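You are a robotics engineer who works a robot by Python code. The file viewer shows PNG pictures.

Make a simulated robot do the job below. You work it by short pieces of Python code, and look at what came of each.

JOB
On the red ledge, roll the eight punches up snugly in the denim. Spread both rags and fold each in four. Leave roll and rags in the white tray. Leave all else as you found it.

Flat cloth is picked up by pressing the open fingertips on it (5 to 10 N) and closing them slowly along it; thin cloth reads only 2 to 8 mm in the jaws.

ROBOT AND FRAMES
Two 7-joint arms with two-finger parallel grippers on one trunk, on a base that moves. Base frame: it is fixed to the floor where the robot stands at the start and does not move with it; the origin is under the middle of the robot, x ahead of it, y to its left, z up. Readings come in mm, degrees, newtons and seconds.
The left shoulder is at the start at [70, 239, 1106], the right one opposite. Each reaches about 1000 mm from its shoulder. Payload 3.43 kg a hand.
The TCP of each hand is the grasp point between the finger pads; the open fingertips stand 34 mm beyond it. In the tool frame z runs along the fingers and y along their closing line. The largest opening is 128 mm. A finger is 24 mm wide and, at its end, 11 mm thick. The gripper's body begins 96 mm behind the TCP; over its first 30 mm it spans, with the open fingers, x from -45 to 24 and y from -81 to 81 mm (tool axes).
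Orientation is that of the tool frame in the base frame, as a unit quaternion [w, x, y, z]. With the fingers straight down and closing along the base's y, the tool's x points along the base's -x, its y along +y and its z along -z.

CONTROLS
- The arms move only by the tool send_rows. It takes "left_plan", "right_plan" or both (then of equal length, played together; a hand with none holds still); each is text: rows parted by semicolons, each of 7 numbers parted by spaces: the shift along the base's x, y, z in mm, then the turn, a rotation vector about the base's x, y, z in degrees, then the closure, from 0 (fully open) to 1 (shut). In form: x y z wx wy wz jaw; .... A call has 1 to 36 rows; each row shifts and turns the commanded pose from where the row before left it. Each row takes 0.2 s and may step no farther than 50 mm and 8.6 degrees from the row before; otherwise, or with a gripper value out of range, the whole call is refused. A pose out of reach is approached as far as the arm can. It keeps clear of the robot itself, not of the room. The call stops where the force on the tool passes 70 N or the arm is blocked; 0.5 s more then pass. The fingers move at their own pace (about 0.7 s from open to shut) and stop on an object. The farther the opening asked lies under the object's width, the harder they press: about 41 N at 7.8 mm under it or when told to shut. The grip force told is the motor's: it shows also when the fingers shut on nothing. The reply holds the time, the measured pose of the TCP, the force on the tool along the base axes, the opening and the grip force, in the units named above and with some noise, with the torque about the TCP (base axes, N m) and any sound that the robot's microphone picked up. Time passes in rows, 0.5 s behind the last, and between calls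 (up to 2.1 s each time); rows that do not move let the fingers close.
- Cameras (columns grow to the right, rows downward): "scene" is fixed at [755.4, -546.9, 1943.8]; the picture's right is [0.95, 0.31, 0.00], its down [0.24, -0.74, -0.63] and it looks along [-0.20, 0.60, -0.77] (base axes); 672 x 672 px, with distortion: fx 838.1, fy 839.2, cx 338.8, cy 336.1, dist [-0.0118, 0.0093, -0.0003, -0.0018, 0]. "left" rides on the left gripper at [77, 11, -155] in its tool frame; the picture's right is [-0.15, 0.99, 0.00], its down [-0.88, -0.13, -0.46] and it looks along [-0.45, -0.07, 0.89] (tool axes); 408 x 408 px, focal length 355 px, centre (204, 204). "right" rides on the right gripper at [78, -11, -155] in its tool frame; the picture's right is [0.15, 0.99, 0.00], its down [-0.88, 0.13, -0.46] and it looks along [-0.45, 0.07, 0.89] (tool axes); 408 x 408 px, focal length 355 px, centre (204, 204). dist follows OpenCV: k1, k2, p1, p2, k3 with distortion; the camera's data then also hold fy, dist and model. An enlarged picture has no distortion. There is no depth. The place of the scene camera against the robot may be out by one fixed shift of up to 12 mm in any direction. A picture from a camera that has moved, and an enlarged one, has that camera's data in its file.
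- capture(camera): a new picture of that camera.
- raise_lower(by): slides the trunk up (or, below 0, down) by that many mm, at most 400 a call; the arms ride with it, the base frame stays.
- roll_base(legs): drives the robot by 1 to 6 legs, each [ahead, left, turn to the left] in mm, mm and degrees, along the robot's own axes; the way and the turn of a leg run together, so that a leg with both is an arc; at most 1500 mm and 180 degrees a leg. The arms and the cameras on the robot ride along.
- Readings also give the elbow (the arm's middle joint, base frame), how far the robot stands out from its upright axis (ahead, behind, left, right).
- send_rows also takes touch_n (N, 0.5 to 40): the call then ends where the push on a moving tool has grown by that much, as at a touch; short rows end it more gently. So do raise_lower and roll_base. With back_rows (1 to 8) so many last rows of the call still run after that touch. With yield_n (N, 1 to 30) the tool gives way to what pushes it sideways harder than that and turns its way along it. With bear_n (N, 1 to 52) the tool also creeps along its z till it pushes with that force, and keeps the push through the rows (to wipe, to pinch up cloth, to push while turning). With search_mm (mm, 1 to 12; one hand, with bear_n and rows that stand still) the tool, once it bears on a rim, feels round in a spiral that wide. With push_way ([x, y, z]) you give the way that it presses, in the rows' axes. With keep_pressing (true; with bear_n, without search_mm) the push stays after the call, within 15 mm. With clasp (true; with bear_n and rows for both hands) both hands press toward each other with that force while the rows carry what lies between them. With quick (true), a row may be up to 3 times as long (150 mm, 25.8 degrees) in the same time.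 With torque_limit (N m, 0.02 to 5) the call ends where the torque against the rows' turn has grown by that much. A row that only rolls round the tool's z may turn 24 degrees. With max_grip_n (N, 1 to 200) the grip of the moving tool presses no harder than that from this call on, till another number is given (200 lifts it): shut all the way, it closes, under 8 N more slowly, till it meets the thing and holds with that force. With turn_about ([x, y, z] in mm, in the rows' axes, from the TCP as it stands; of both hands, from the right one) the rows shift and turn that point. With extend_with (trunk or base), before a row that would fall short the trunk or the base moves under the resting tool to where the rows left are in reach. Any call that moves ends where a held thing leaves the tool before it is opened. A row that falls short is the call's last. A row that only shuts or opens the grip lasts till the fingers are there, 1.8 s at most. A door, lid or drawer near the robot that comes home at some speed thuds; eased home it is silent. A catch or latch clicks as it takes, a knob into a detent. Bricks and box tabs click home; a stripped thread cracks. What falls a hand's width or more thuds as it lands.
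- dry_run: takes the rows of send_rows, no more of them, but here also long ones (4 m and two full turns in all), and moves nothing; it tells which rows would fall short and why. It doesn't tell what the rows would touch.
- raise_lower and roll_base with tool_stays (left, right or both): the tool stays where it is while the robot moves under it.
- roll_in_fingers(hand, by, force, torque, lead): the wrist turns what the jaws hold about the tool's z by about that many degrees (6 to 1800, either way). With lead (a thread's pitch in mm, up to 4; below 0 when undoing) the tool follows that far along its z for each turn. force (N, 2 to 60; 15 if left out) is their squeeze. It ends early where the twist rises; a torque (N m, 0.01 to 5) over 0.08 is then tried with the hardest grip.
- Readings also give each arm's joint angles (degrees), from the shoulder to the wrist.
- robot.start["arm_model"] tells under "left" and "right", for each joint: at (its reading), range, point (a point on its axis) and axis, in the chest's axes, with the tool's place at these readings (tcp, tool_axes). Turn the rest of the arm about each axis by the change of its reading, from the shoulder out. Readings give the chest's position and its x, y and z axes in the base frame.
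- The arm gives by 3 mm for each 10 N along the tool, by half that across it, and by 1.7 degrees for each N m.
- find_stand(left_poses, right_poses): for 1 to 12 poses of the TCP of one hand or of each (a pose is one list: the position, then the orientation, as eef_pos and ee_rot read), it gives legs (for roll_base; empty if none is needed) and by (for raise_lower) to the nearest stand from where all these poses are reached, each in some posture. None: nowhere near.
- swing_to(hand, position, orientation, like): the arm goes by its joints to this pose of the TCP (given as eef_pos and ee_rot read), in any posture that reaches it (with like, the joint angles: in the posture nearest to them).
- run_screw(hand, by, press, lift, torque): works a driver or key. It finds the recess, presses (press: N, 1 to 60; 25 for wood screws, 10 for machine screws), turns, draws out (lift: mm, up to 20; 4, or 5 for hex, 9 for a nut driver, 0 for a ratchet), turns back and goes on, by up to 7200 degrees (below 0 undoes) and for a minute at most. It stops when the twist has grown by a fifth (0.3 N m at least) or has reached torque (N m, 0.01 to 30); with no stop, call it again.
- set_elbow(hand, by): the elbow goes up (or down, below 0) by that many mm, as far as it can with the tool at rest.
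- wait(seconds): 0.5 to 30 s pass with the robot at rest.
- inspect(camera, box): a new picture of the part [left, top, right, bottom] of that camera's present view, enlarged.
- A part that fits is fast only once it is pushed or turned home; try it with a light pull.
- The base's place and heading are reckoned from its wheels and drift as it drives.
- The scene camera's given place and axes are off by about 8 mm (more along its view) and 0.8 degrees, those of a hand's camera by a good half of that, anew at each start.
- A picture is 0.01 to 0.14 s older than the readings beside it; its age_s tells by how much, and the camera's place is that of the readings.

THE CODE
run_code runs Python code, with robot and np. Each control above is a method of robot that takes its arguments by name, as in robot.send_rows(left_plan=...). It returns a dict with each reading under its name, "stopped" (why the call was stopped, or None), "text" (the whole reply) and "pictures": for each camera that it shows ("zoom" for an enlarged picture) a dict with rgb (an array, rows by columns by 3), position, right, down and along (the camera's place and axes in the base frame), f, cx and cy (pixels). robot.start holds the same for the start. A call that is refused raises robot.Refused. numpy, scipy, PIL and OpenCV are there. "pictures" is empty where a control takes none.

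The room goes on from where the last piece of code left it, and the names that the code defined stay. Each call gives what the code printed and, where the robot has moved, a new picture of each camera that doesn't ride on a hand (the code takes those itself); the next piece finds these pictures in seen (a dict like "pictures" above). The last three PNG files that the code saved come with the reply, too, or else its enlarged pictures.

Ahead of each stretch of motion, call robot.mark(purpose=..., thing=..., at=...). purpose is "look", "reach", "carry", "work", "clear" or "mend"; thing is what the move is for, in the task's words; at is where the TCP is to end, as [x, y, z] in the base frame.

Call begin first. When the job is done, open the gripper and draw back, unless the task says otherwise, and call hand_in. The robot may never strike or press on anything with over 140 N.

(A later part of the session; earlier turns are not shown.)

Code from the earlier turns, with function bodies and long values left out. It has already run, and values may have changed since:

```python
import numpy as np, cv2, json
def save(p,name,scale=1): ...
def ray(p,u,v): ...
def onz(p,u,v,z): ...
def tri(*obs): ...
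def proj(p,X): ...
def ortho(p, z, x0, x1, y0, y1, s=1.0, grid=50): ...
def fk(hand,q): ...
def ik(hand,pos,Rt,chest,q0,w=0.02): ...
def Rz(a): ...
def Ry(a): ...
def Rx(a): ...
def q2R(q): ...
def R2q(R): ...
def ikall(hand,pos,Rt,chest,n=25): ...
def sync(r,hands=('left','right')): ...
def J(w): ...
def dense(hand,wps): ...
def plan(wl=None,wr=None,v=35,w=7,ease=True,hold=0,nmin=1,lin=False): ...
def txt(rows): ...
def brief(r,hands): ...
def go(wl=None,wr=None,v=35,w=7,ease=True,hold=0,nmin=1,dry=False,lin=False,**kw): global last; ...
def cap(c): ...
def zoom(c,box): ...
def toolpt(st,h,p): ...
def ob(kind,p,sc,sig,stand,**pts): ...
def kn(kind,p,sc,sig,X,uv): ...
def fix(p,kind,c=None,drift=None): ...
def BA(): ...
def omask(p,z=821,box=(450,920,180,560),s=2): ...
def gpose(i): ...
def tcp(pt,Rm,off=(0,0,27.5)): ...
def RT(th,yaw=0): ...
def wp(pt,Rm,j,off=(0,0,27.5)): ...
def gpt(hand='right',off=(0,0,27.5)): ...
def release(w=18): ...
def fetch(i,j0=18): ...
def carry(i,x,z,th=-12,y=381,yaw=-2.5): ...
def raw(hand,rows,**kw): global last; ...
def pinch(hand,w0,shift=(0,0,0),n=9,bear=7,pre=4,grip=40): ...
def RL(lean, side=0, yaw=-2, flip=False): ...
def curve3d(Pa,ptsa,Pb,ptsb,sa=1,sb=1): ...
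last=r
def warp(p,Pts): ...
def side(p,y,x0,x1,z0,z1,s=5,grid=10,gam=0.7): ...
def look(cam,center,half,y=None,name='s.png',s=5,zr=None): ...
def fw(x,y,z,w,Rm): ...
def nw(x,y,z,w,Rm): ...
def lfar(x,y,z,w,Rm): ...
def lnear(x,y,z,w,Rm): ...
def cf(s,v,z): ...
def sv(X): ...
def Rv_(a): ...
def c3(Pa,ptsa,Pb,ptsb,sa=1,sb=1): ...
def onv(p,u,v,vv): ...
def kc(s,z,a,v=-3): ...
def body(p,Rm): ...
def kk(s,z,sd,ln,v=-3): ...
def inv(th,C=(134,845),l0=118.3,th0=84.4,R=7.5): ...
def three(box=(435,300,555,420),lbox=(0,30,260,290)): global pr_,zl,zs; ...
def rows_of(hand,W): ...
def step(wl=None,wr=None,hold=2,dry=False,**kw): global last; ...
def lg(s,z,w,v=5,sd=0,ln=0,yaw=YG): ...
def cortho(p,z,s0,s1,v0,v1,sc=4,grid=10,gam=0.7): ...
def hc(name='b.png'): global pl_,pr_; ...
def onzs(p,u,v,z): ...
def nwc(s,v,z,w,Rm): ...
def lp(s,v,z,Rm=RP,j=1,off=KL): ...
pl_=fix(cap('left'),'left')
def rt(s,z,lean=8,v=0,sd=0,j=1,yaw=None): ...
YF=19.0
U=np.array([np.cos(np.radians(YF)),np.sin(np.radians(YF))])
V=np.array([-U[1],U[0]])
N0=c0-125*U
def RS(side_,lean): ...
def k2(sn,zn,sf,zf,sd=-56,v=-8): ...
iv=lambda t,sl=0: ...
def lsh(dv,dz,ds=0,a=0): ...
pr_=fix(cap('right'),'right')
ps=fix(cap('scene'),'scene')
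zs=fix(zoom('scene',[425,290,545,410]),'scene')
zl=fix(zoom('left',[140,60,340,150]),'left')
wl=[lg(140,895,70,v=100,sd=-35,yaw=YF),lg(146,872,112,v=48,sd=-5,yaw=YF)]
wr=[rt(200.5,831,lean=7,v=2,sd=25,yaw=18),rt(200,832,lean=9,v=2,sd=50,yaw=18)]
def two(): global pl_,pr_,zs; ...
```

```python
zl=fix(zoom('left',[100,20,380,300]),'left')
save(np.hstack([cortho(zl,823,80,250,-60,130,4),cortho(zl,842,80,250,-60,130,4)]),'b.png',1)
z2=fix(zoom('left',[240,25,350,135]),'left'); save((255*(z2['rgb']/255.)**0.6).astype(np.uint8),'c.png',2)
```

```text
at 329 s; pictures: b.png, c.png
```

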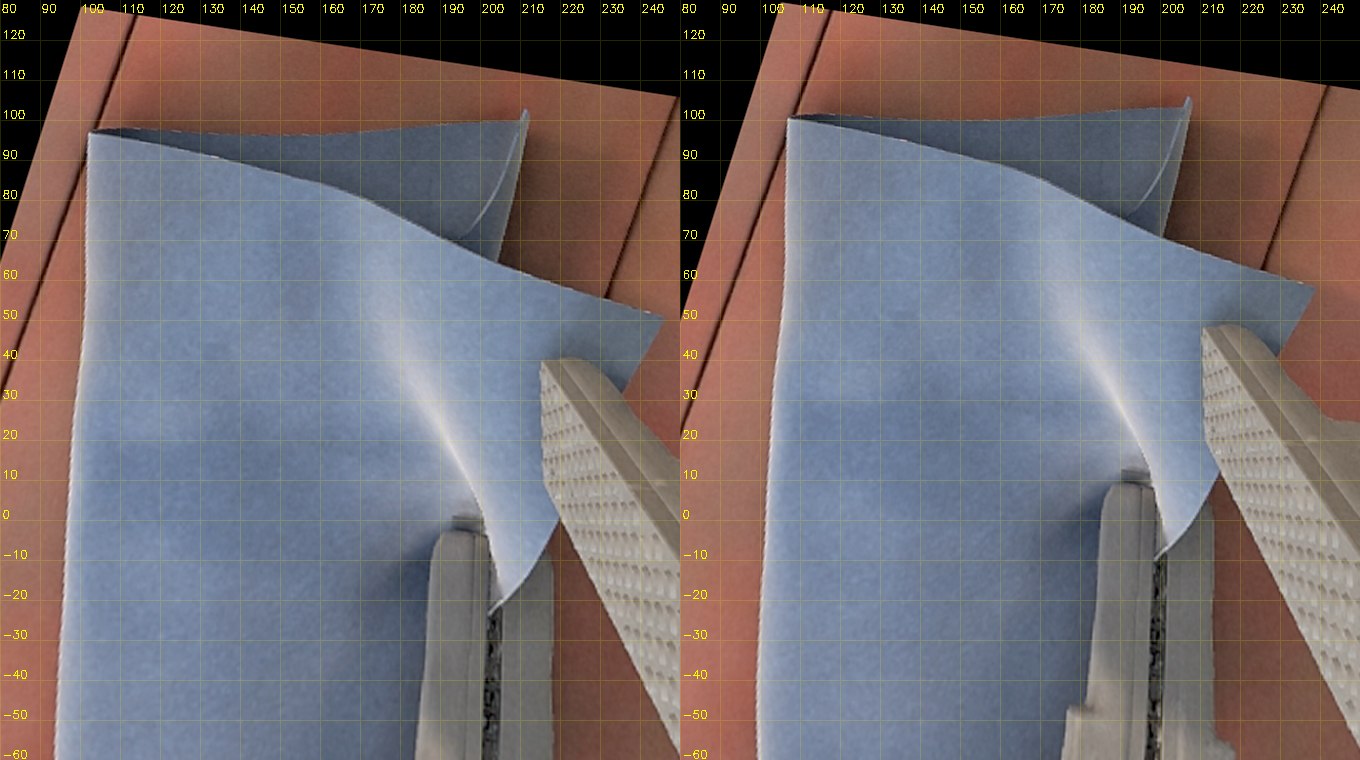

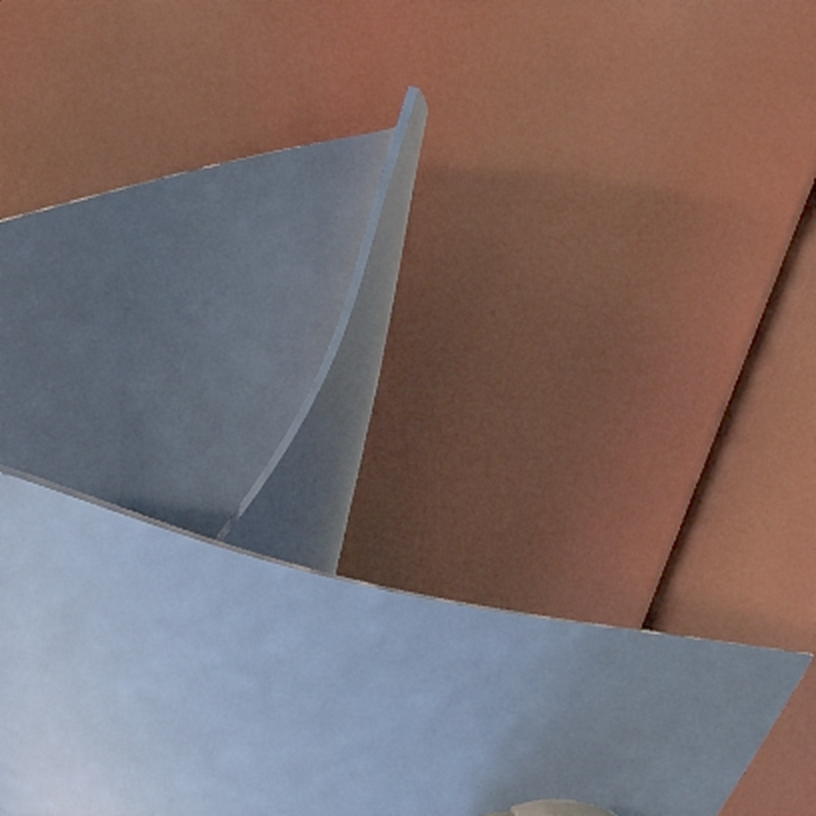

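```python
def lr(sf,sr,z,v,sd=0,ln=0,yaw=None): return lg((sf+sr)/2,z,sr-sf,v=v,sd=sd,ln=ln,yaw=YF-1 if yaw is None else yaw)
wl=[lr(88,203,850,38),lr(88,200,827,38),lr(90,186,825,37),lr(92,174,825,35)]
wr=[rt(200,832,9,4,50,yaw=18),rt(199,832,9,6,50,yaw=18),rt(198,832,9,6,50,yaw=18),rt(197,832,9,6,50,yaw=18)]
robot.mark(purpose='work',thing='denim roll',at=[float(x) for x in wl[-1][0]])
go(wl,wr,v=[14,8,4,4],w=6,hold=1)
two()
```

```text
t=331.7 stopped=None
 left pos [671.  405.2 859.2] err [1.8 0.5 0.2] [-0.1 -0.2 -0. ] F [3.1, 2.5, 1.3] T [-0.22, -0.01, 0.02] w 82.3 g 1.5 q [ 96  26 -99 100  93 -82   1] el [537.0, 716.0, 1140.0]
 right pos [741.9 372.1 853.8] err [-0.2  0.1  0.2] [ 0.4 -0.4  0.5] F [0.0, -3.5, 3.5] T [0.36, 0.15, 0.22] w 1.7 g 19.6 q [ 81  24 -91  79 -55  50 -67] el [541.0, -66.0, 1044.0]
 left joints allow a turn about the tool's z of: [170.0, -170.0] | right joints allow a turn about the tool's z of: [290.0, -110.0]
at 332 s; pictures: scene, b.png, a.png
```

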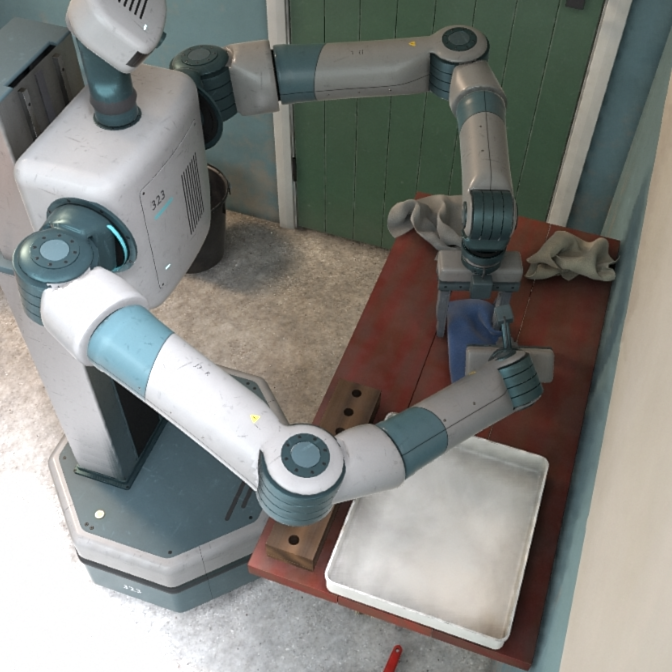

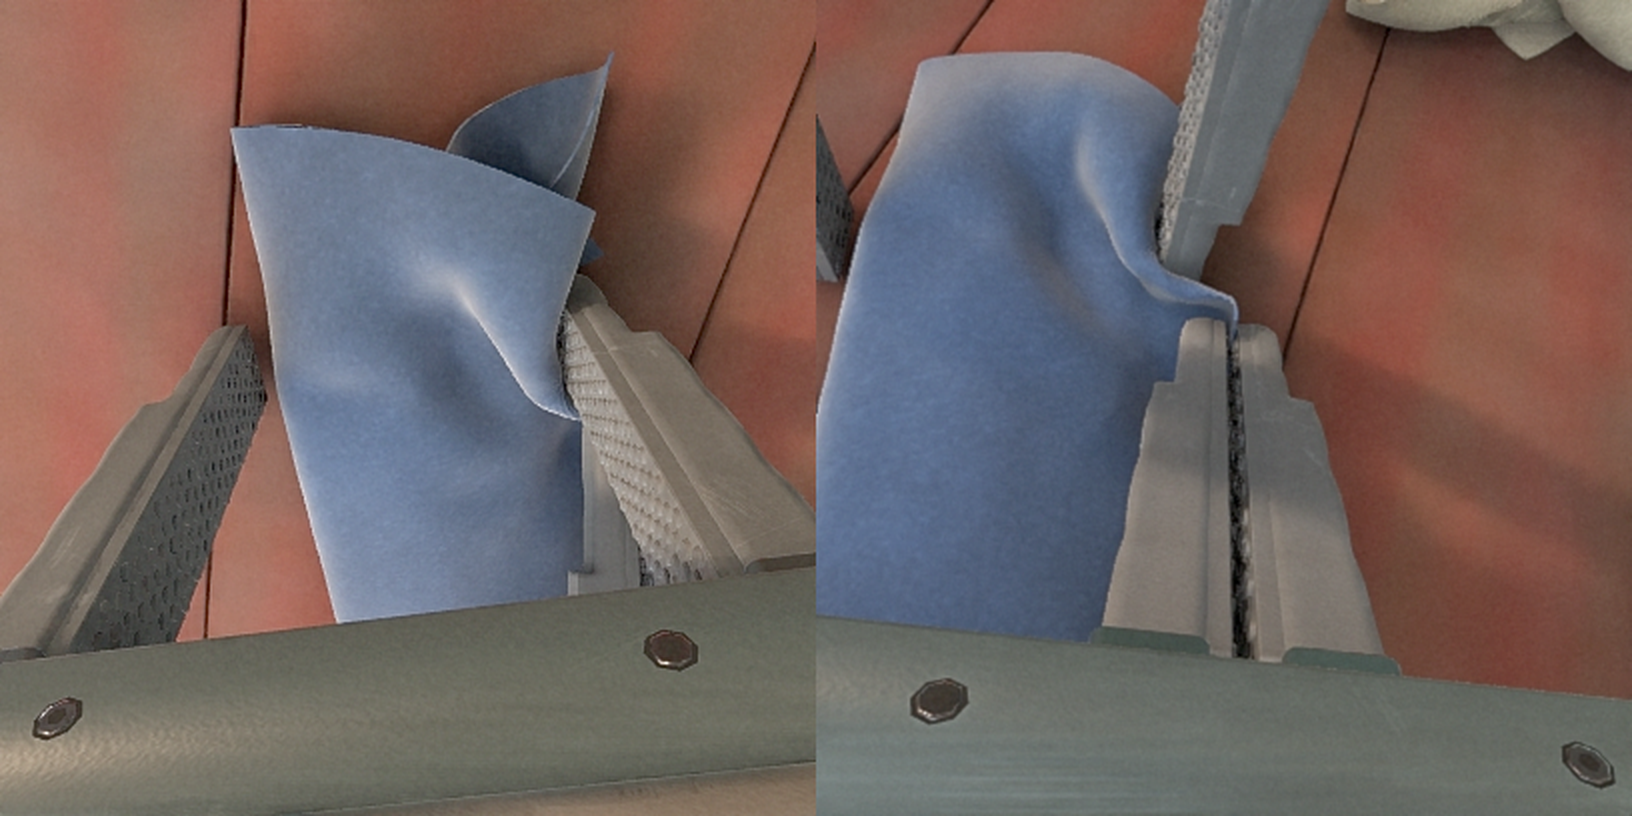

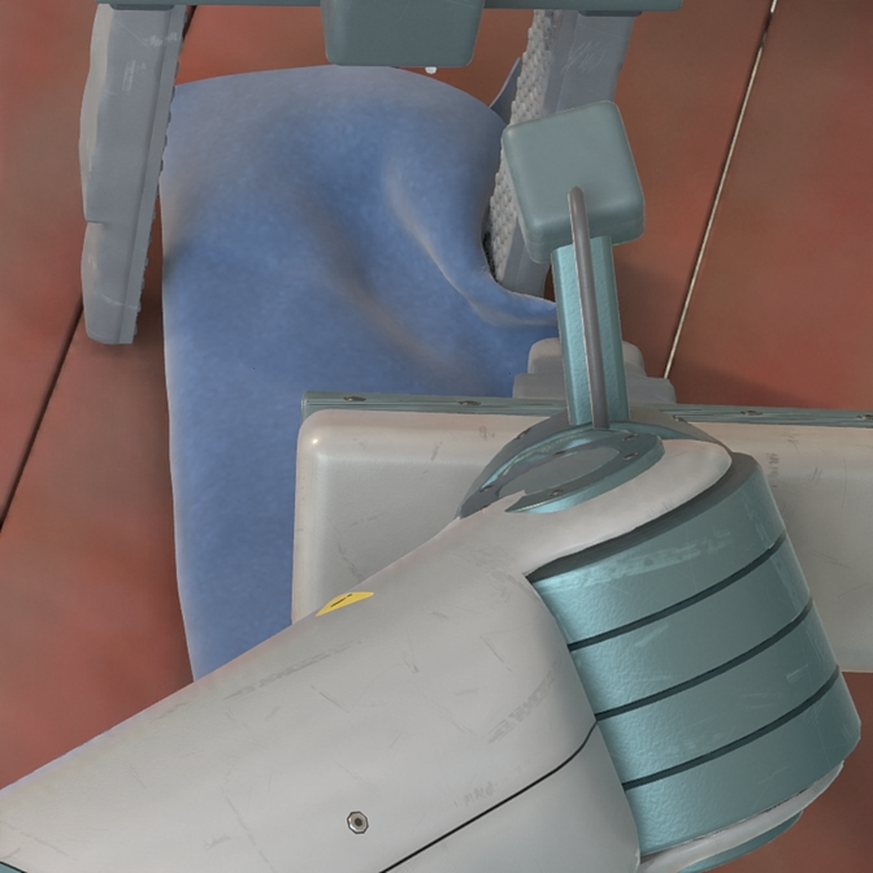

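```python
zl=fix(zoom('left',[200,15,340,155]),'left'); save((255*(zl['rgb']/255.)**0.6).astype(np.uint8),'c.png',2.3)
zl2=fix(zoom('left',[100,10,380,290]),'left')
save(np.hstack([cortho(zl2,823,80,250,-60,130,4),cortho(zl2,842,80,250,-60,130,4)]),'b.png',1)
zr=fix(zoom('right',[90,10,270,190]),'right'); save((255*(zr['rgb']/255.)**0.8).astype(np.uint8),'a.png',2.3)
```

```text
at 332 s; pictures: c.png, b.png, a.png
```

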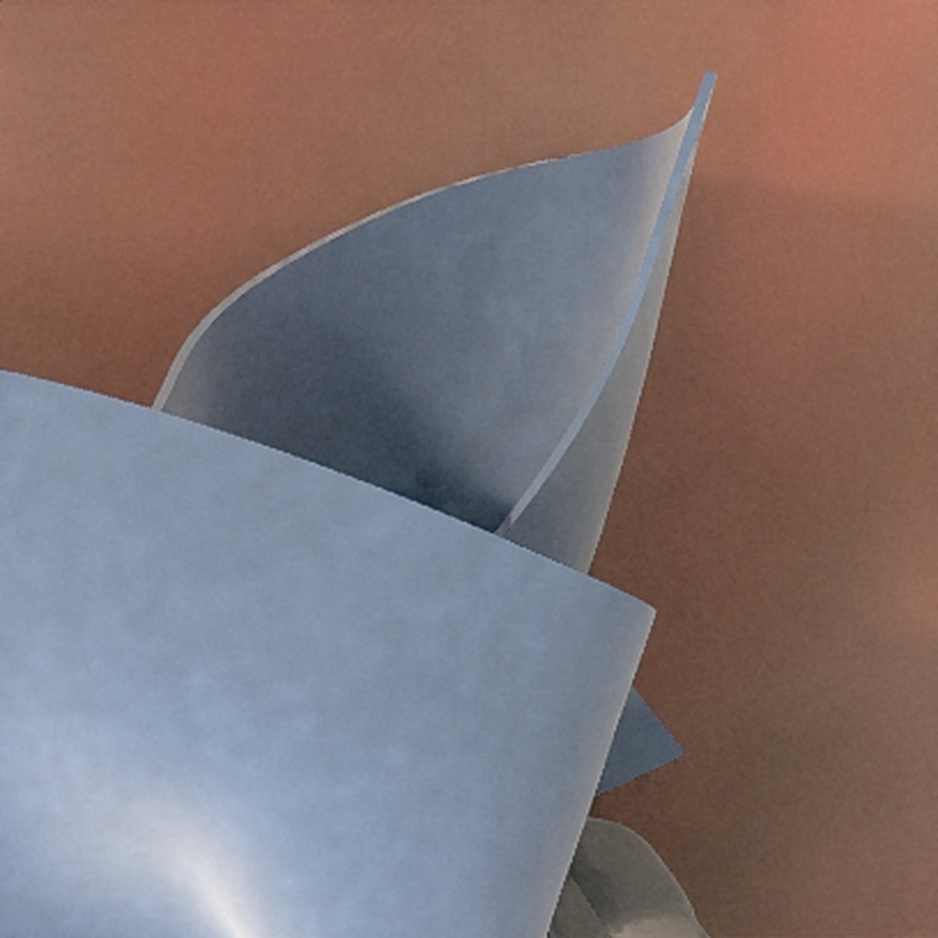

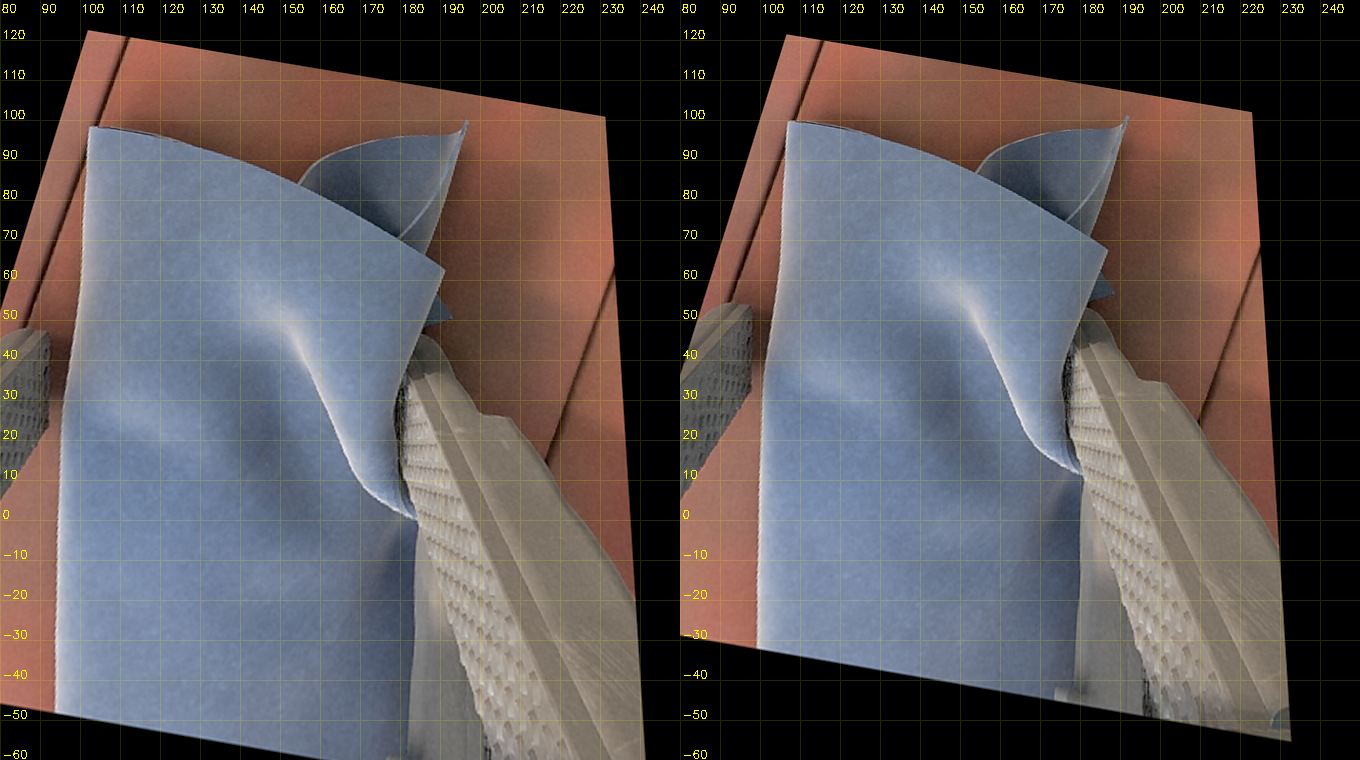

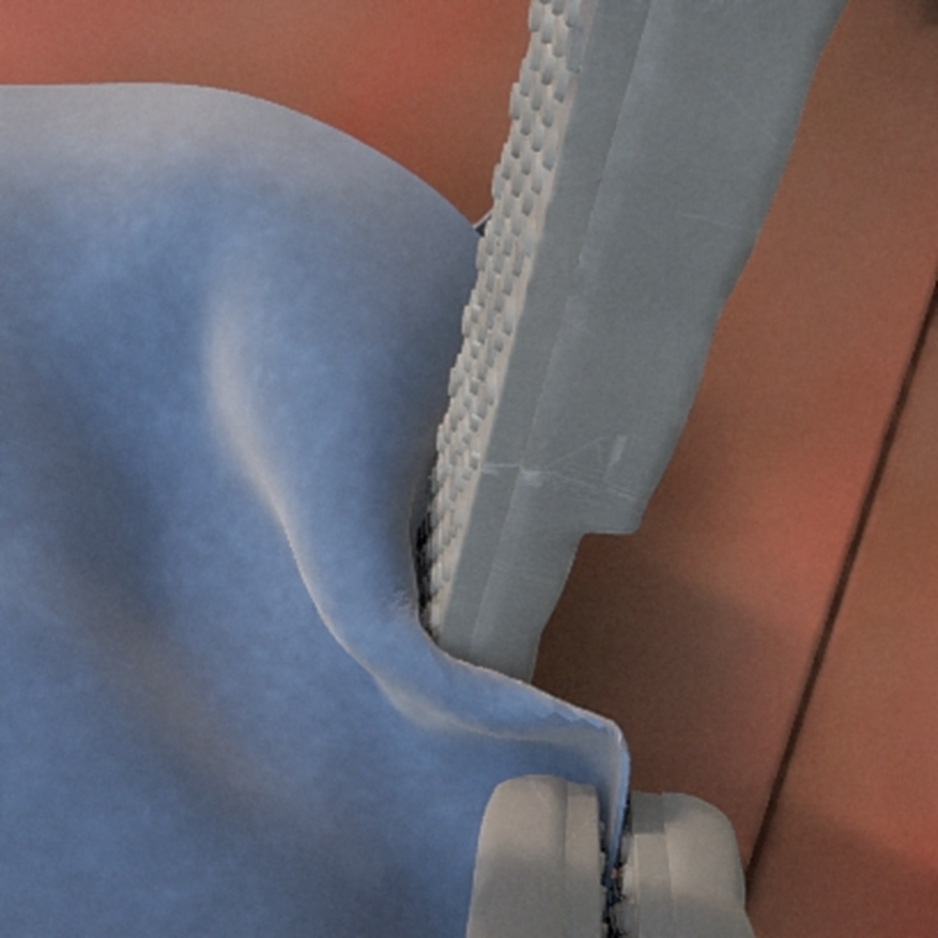

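```python
wl=[lr(86,190,832,36),lg(150,900,84,v=70,sd=-10,yaw=YF),lg(190,905,50,v=110,sd=-15,yaw=YF),lg(218,900,28,v=65,sd=-5,yaw=YF),lg(222,890,28,v=10,yaw=YF)]
wr=[rt(197,832,9,6,50,yaw=18),rt(195,840,9,4,50,yaw=18),rt(178,895,14,2,30),rt(115,936,25,2,8),rt(68,929,32,2,0)]
go(wl,wr,v=[14,30,28,28,26],w=7,dry=True)
```

```text
14 rows: every row is in reach
at 332 s; pictures: scene
```

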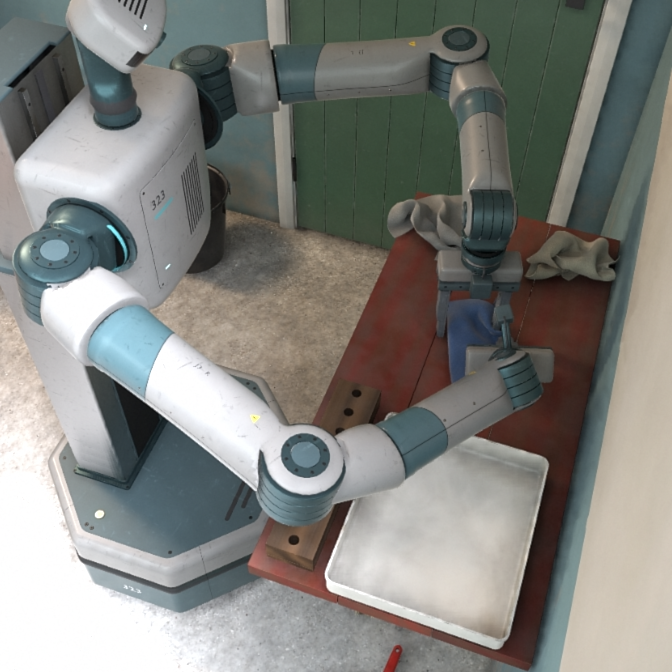

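```python
wl=[lr(86,190,832,36),lg(150,900,84,v=75,sd=-10,yaw=YF),lg(195,910,50,v=125,sd=-15,yaw=YF),lg(220,903,28,v=70,sd=-5,yaw=YF),lg(222,890,28,v=10,yaw=YF)]
robot.mark(purpose='mend',thing='denim',at=[float(x) for x in wr[-1][0]])
go(wl,wr,v=[14,28,24,26,24],w=6.5,hold=1)
two()
```

```text
t=335.2 stopped=None
 left pos [762.1 410.2 923.9] err [ 0.6  0.2 -0.1] [-0.   0.2 -0.2] F [0.0, 1.3, -0.3] T [-0.24, 0.02, -0.03] w 28.6 g 0.1 q [ 99  20 -96  78  99 -88 -14] el [548.0, 675.0, 1167.0]
 right pos [602.2 347.2 957.8] err [ 0.7  0.8 -0. ] [0.3 0.2 0.3] F [0.4, -0.1, 0.5] T [0.03, 0.15, 0.04] w 1.7 g 19.6 q [ 125   12 -117  126 -108   57   12] el [498.0, 16.0, 1335.0]
 left joints allow a turn about the tool's z of: [150.0, -190.0] | right joints allow a turn about the tool's z of: [180.0, -210.0]
at 336 s; pictures: scene, b.png, a.png
```

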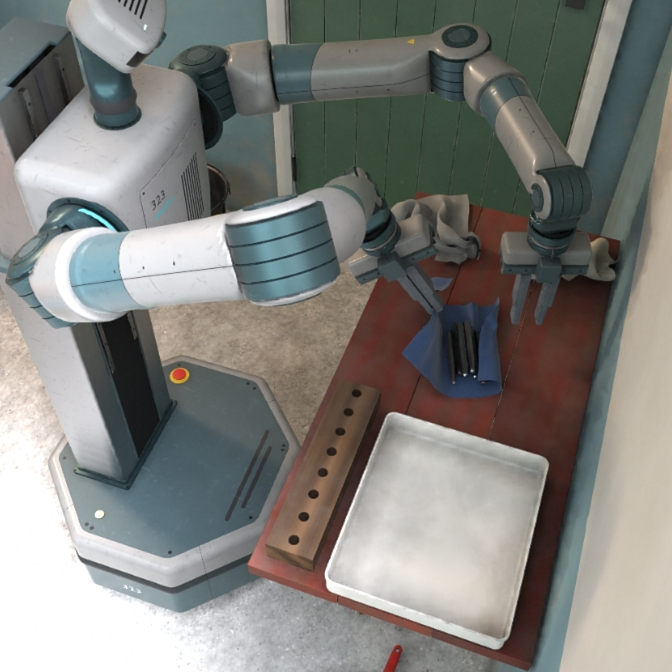

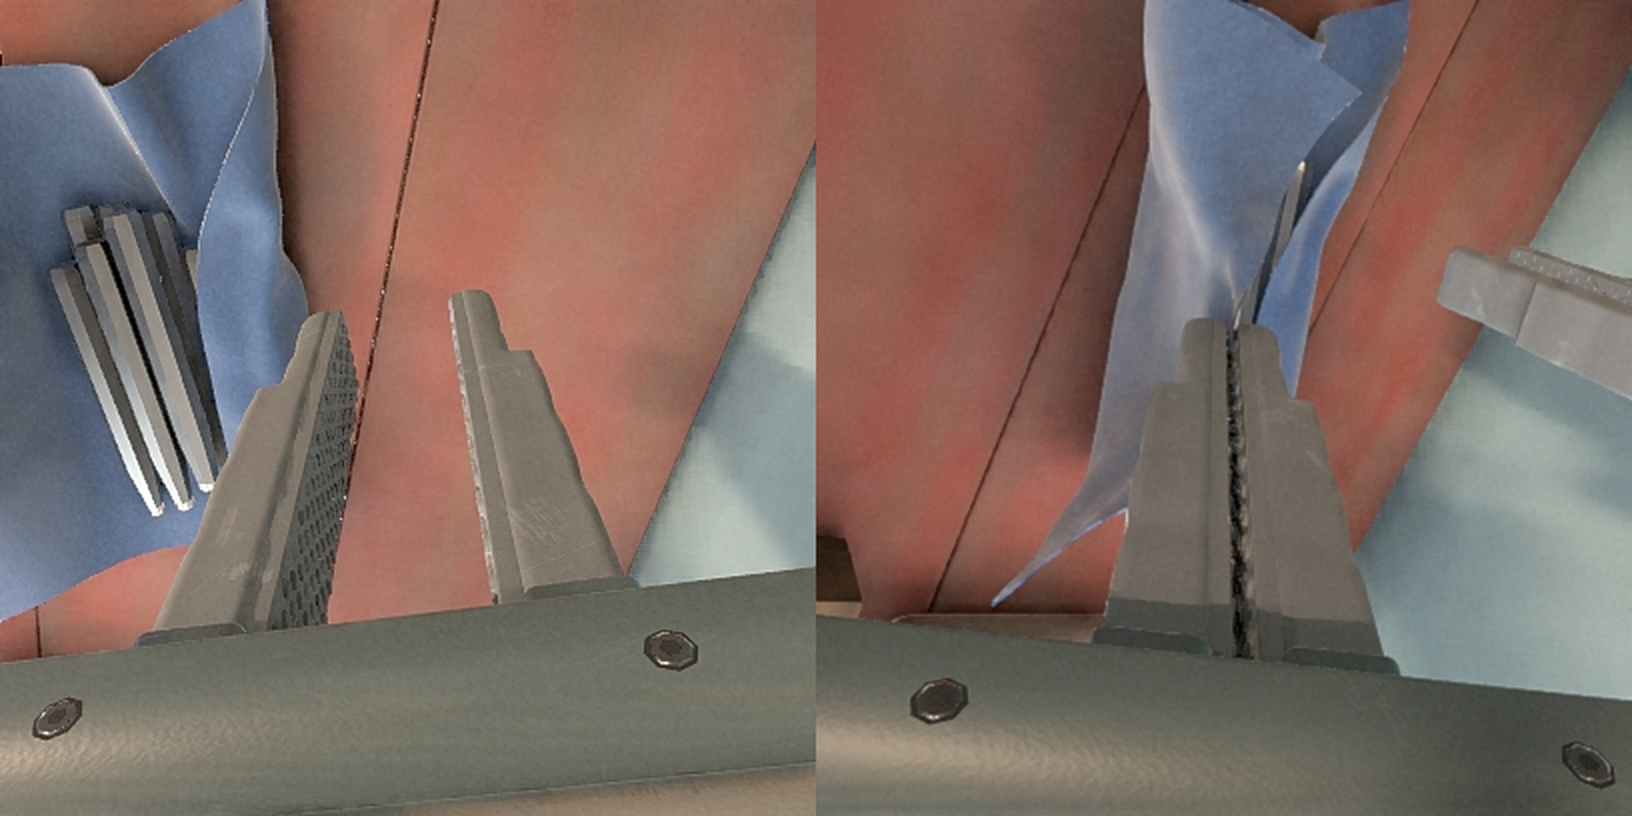

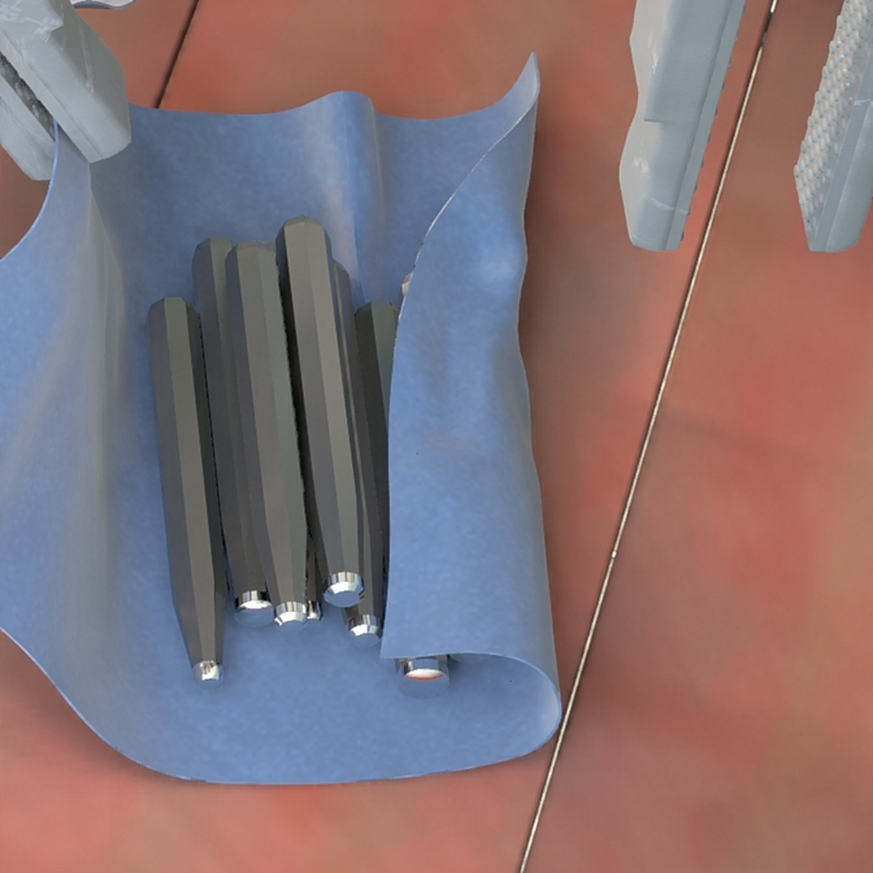

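```python
zs=fix(zoom('scene',[425,290,545,410]),'scene')
zl=fix(zoom('left',[0,0,270,270]),'left')
save(np.hstack([cortho(zs,838,70,220,-120,120,4),cortho(zl,838,70,220,-120,120,4)]),'b.png',1)
save((255*(zl['rgb']/255.)**0.7).astype(np.uint8),'c.png',2)
print(zs['rgb'].shape,zl['rgb'].shape)
```

```text
(672, 672, 3) (408, 408, 3)
at 336 s; pictures: b.png, c.png
```

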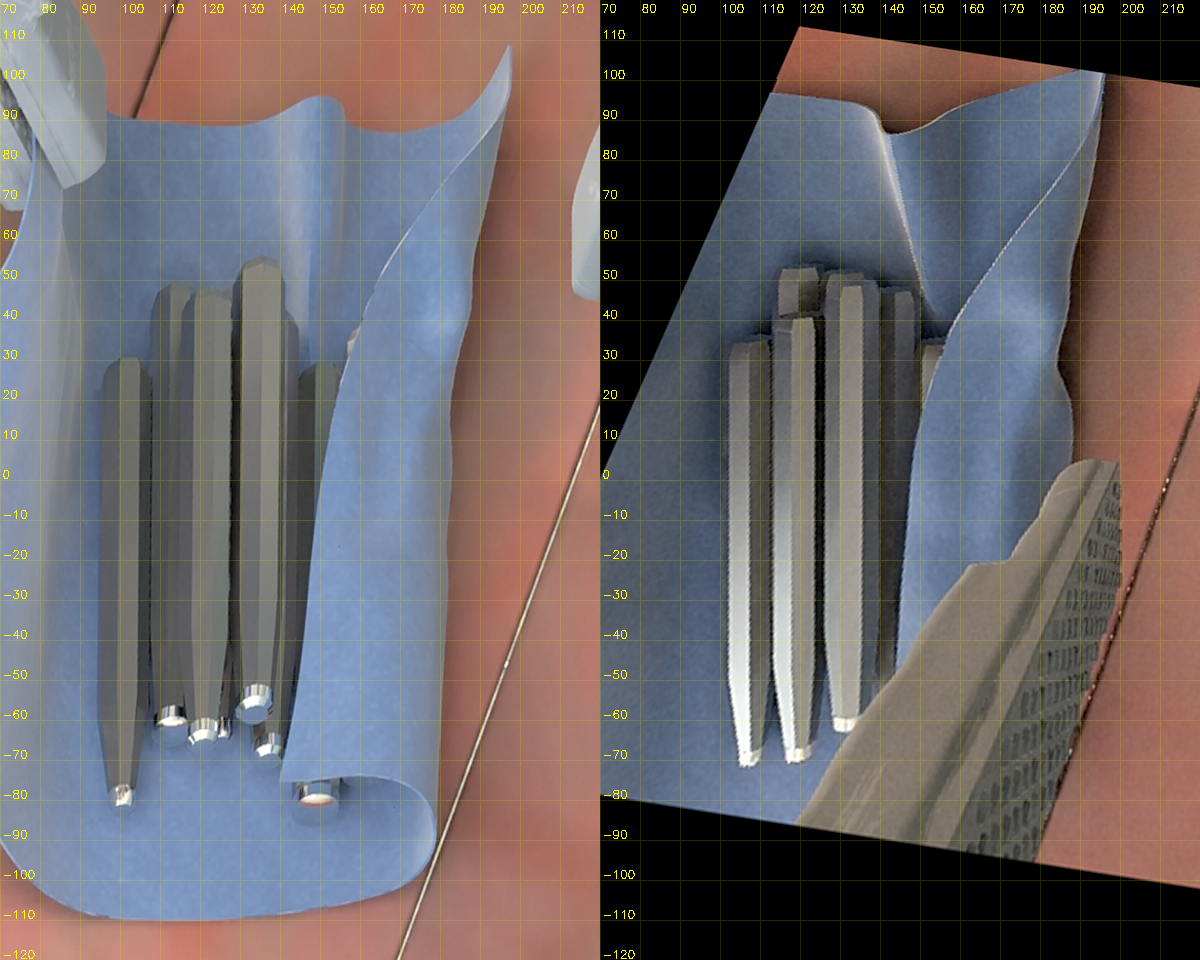

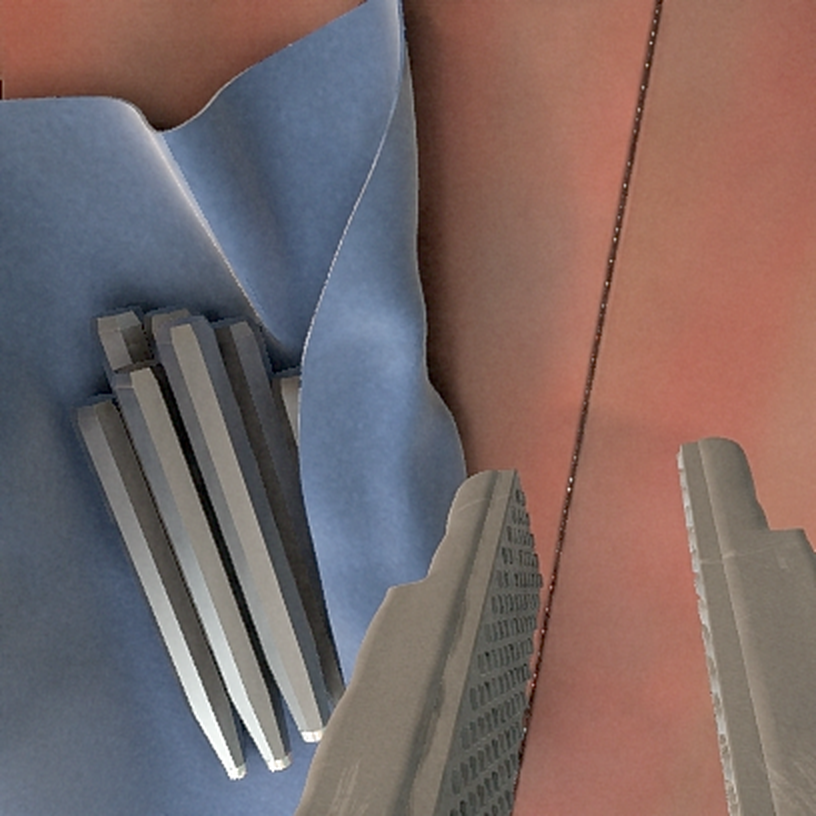

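```python
wl=[lr(170,198,862,0),lr(163,191,838,-3),lr(178,206,836,-3),lr(198,226,832,-3),lr(212,238,836,-3)]
robot.mark(purpose='reach',thing='denim',at=[float(x) for x in wl[-1][0]])
go(wl,None,v=[28,10,8,9,9],w=6.5,hold=1)
zs=fix(zoom('scene',[440,290,560,410]),'scene')
zl=fix(zoom('left',[20,0,300,280]),'left')
save(np.hstack([cortho(zs,822,90,260,-120,120,4),cortho(zl,822,90,260,-120,120,4)]),'b.png',1)
```

```text
t=339.1 stopped=None
 left pos [769.5 399.1 869.7] err [ 0.9  0.4 -0.3] [-0.2  0.3  0.2] F [-0.4, 0.6, -0.6] T [-0.12, -0.08, -0.02] w 25.5 g 0.1 q [ 94  18 -98  76  96 -85 -15] el [555.0, 663.0, 1134.0]
 left joints allow a turn about the tool's z of: [150.0, -190.0]
at 339 s; pictures: scene, b.png
```

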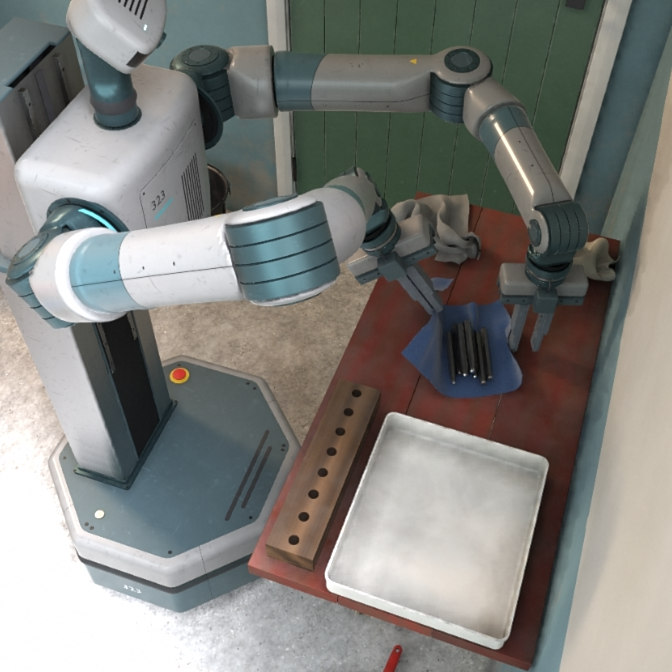

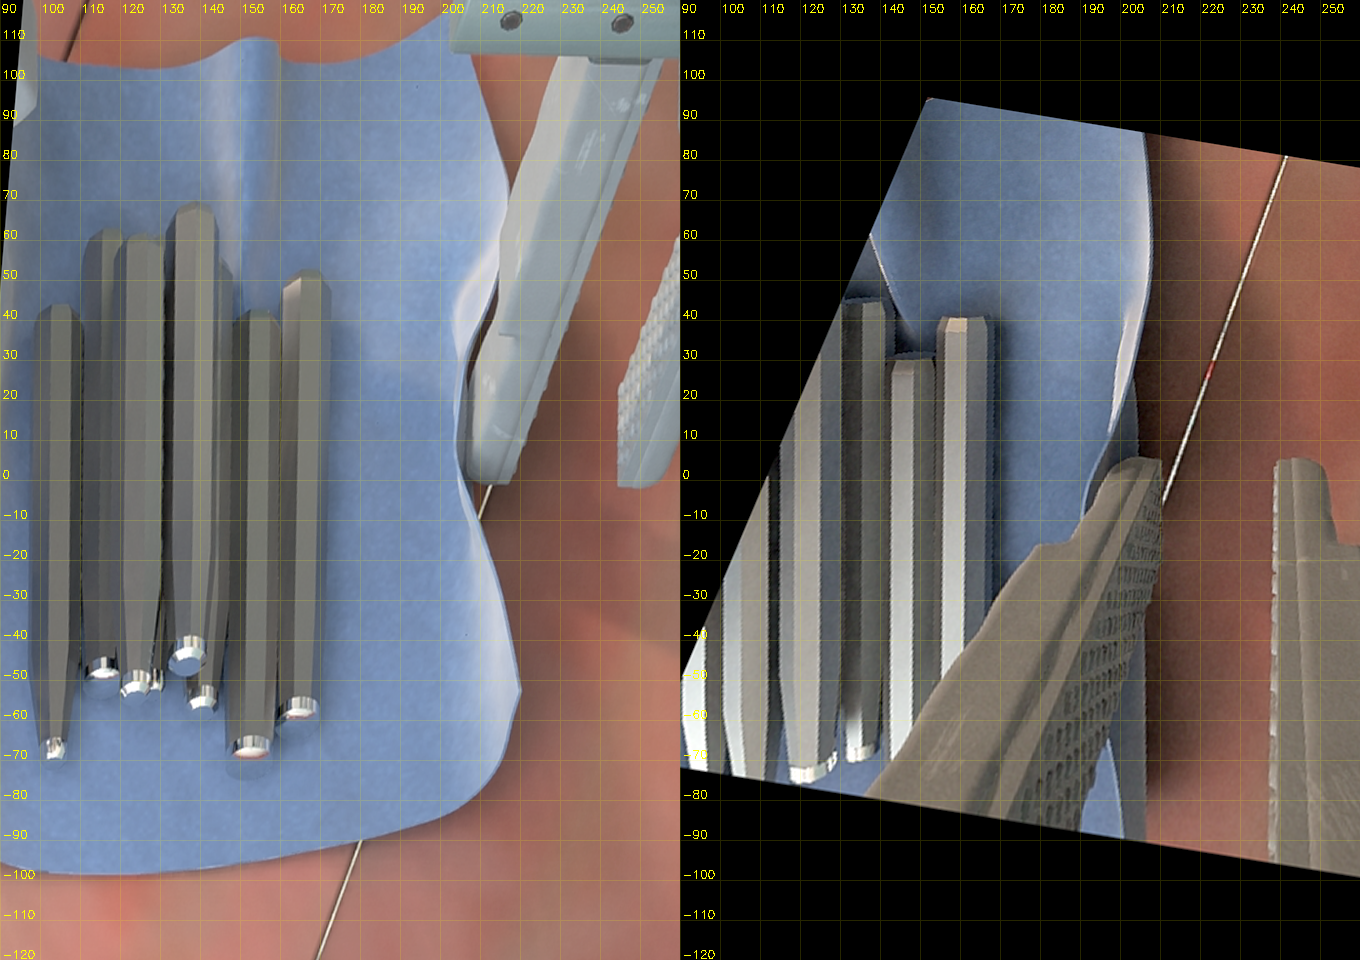

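```python
wl=[lr(216,242,856,-3),lr(213,239,856,-3),lr(211,237,834,-3)]
go(wl,None,v=[12,2,10],w=6.5,hold=1)
zs=fix(zoom('scene',[440,290,560,410]),'scene')
zl=fix(zoom('left',[20,0,300,280]),'left')
save(np.hstack([cortho(zs,822,90,260,-120,120,4),cortho(zl,822,90,260,-120,120,4)]),'b.png',1)
```

```text
t=341.0 stopped=None
 left pos [768.7 398.7 867.6] err [ 1.1  0.4 -0.4] [-0.2  0.3  0.2] F [-0.1, 1.0, -0.2] T [-0.18, -0.02, 0.01] w 25.5 g 0.1 q [ 95  18 -98  76  96 -85 -15] el [555.0, 663.0, 1135.0]
 left joints allow a turn about the tool's z of: [150.0, -190.0]
at 341 s; pictures: scene, b.png
```

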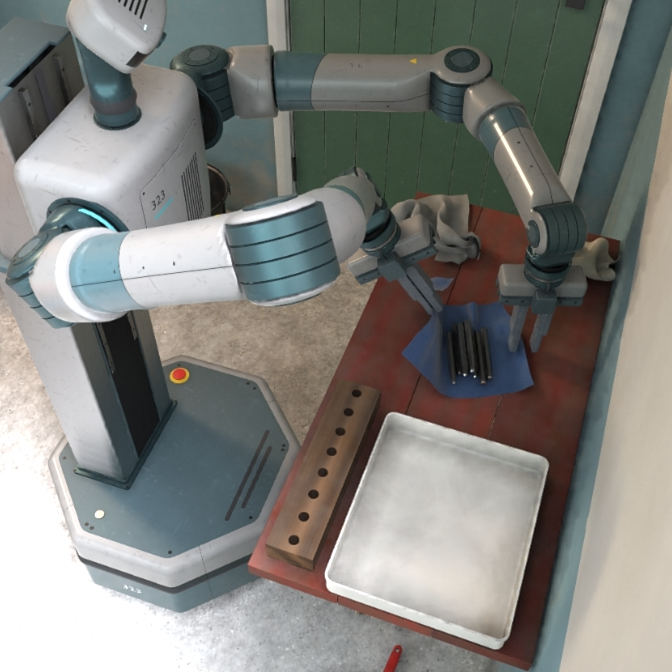

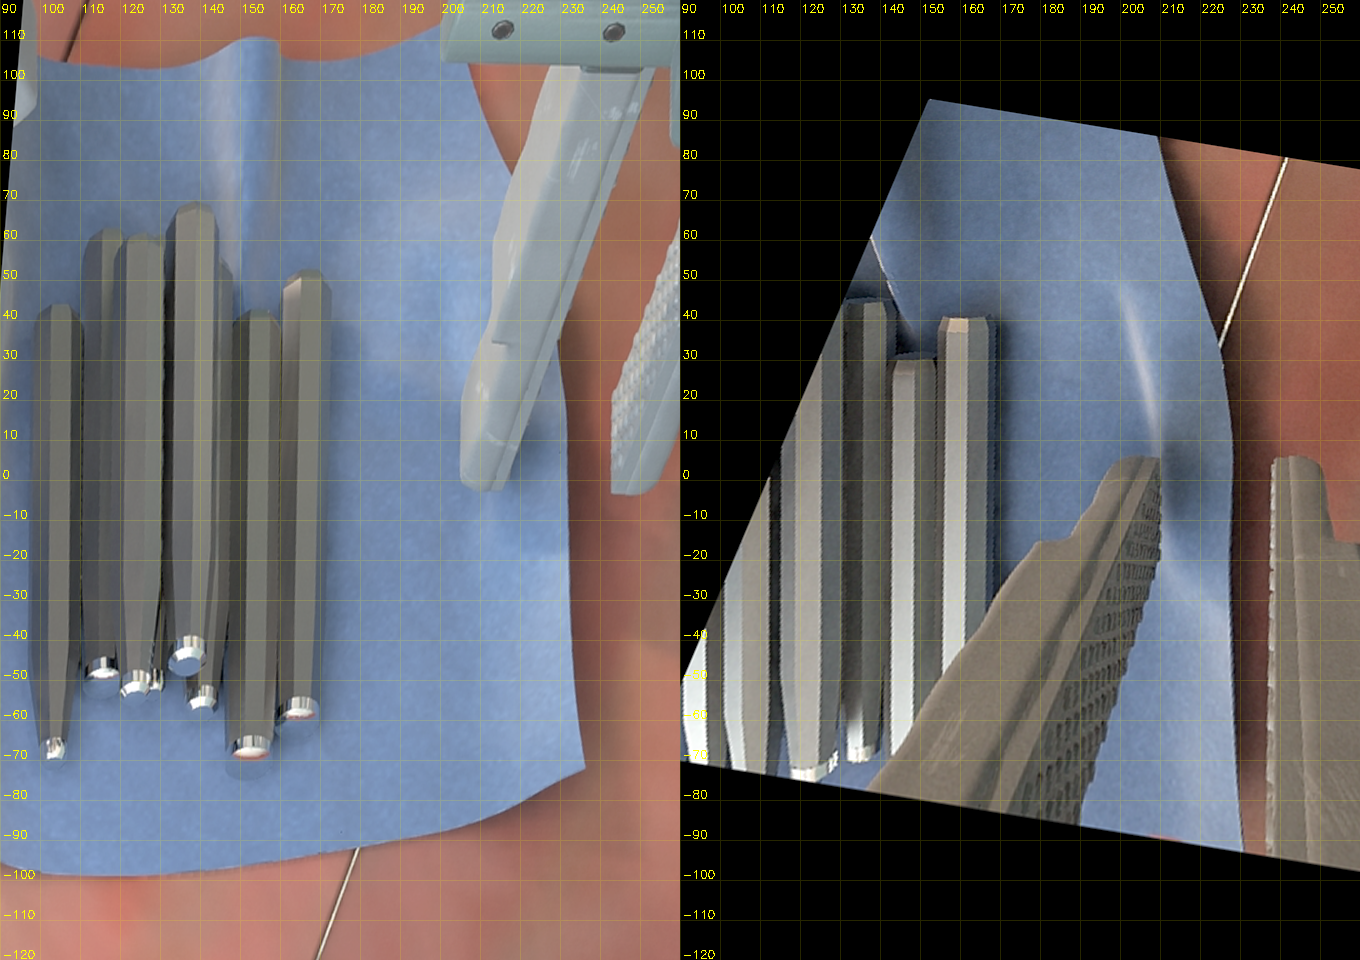

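```python
wl=[lr(213,239,834,6),lr(215,241,824.5,13,yaw=YF+3)]
go(wl,None,v=[8,6],w=6.5,hold=1)
zs=fix(zoom('scene',[470,300,560,390]),'scene'); save((255*(zs['rgb']/255.)**0.8).astype(np.uint8),'a.png',1.2)
zl=fix(zoom('left',[130,80,290,240]),'left'); save((255*(zl['rgb']/255.)**0.7).astype(np.uint8),'b.png',2)
```

```text
t=342.6 stopped=None
 left pos [767.6 415.  858.3] err [ 1.4  0.2 -0.2] [-0.4  0.3 -0.2] F [-0.1, 0.9, -0.3] T [-0.18, -0.03, -0.02] w 25.5 g 0.1 q [ 94  20 -98  78  95 -84 -12] el [551.0, 677.0, 1129.0]
 left joints allow a turn about the tool's z of: [160.0, -180.0]
at 343 s; pictures: scene, a.png, b.png
```

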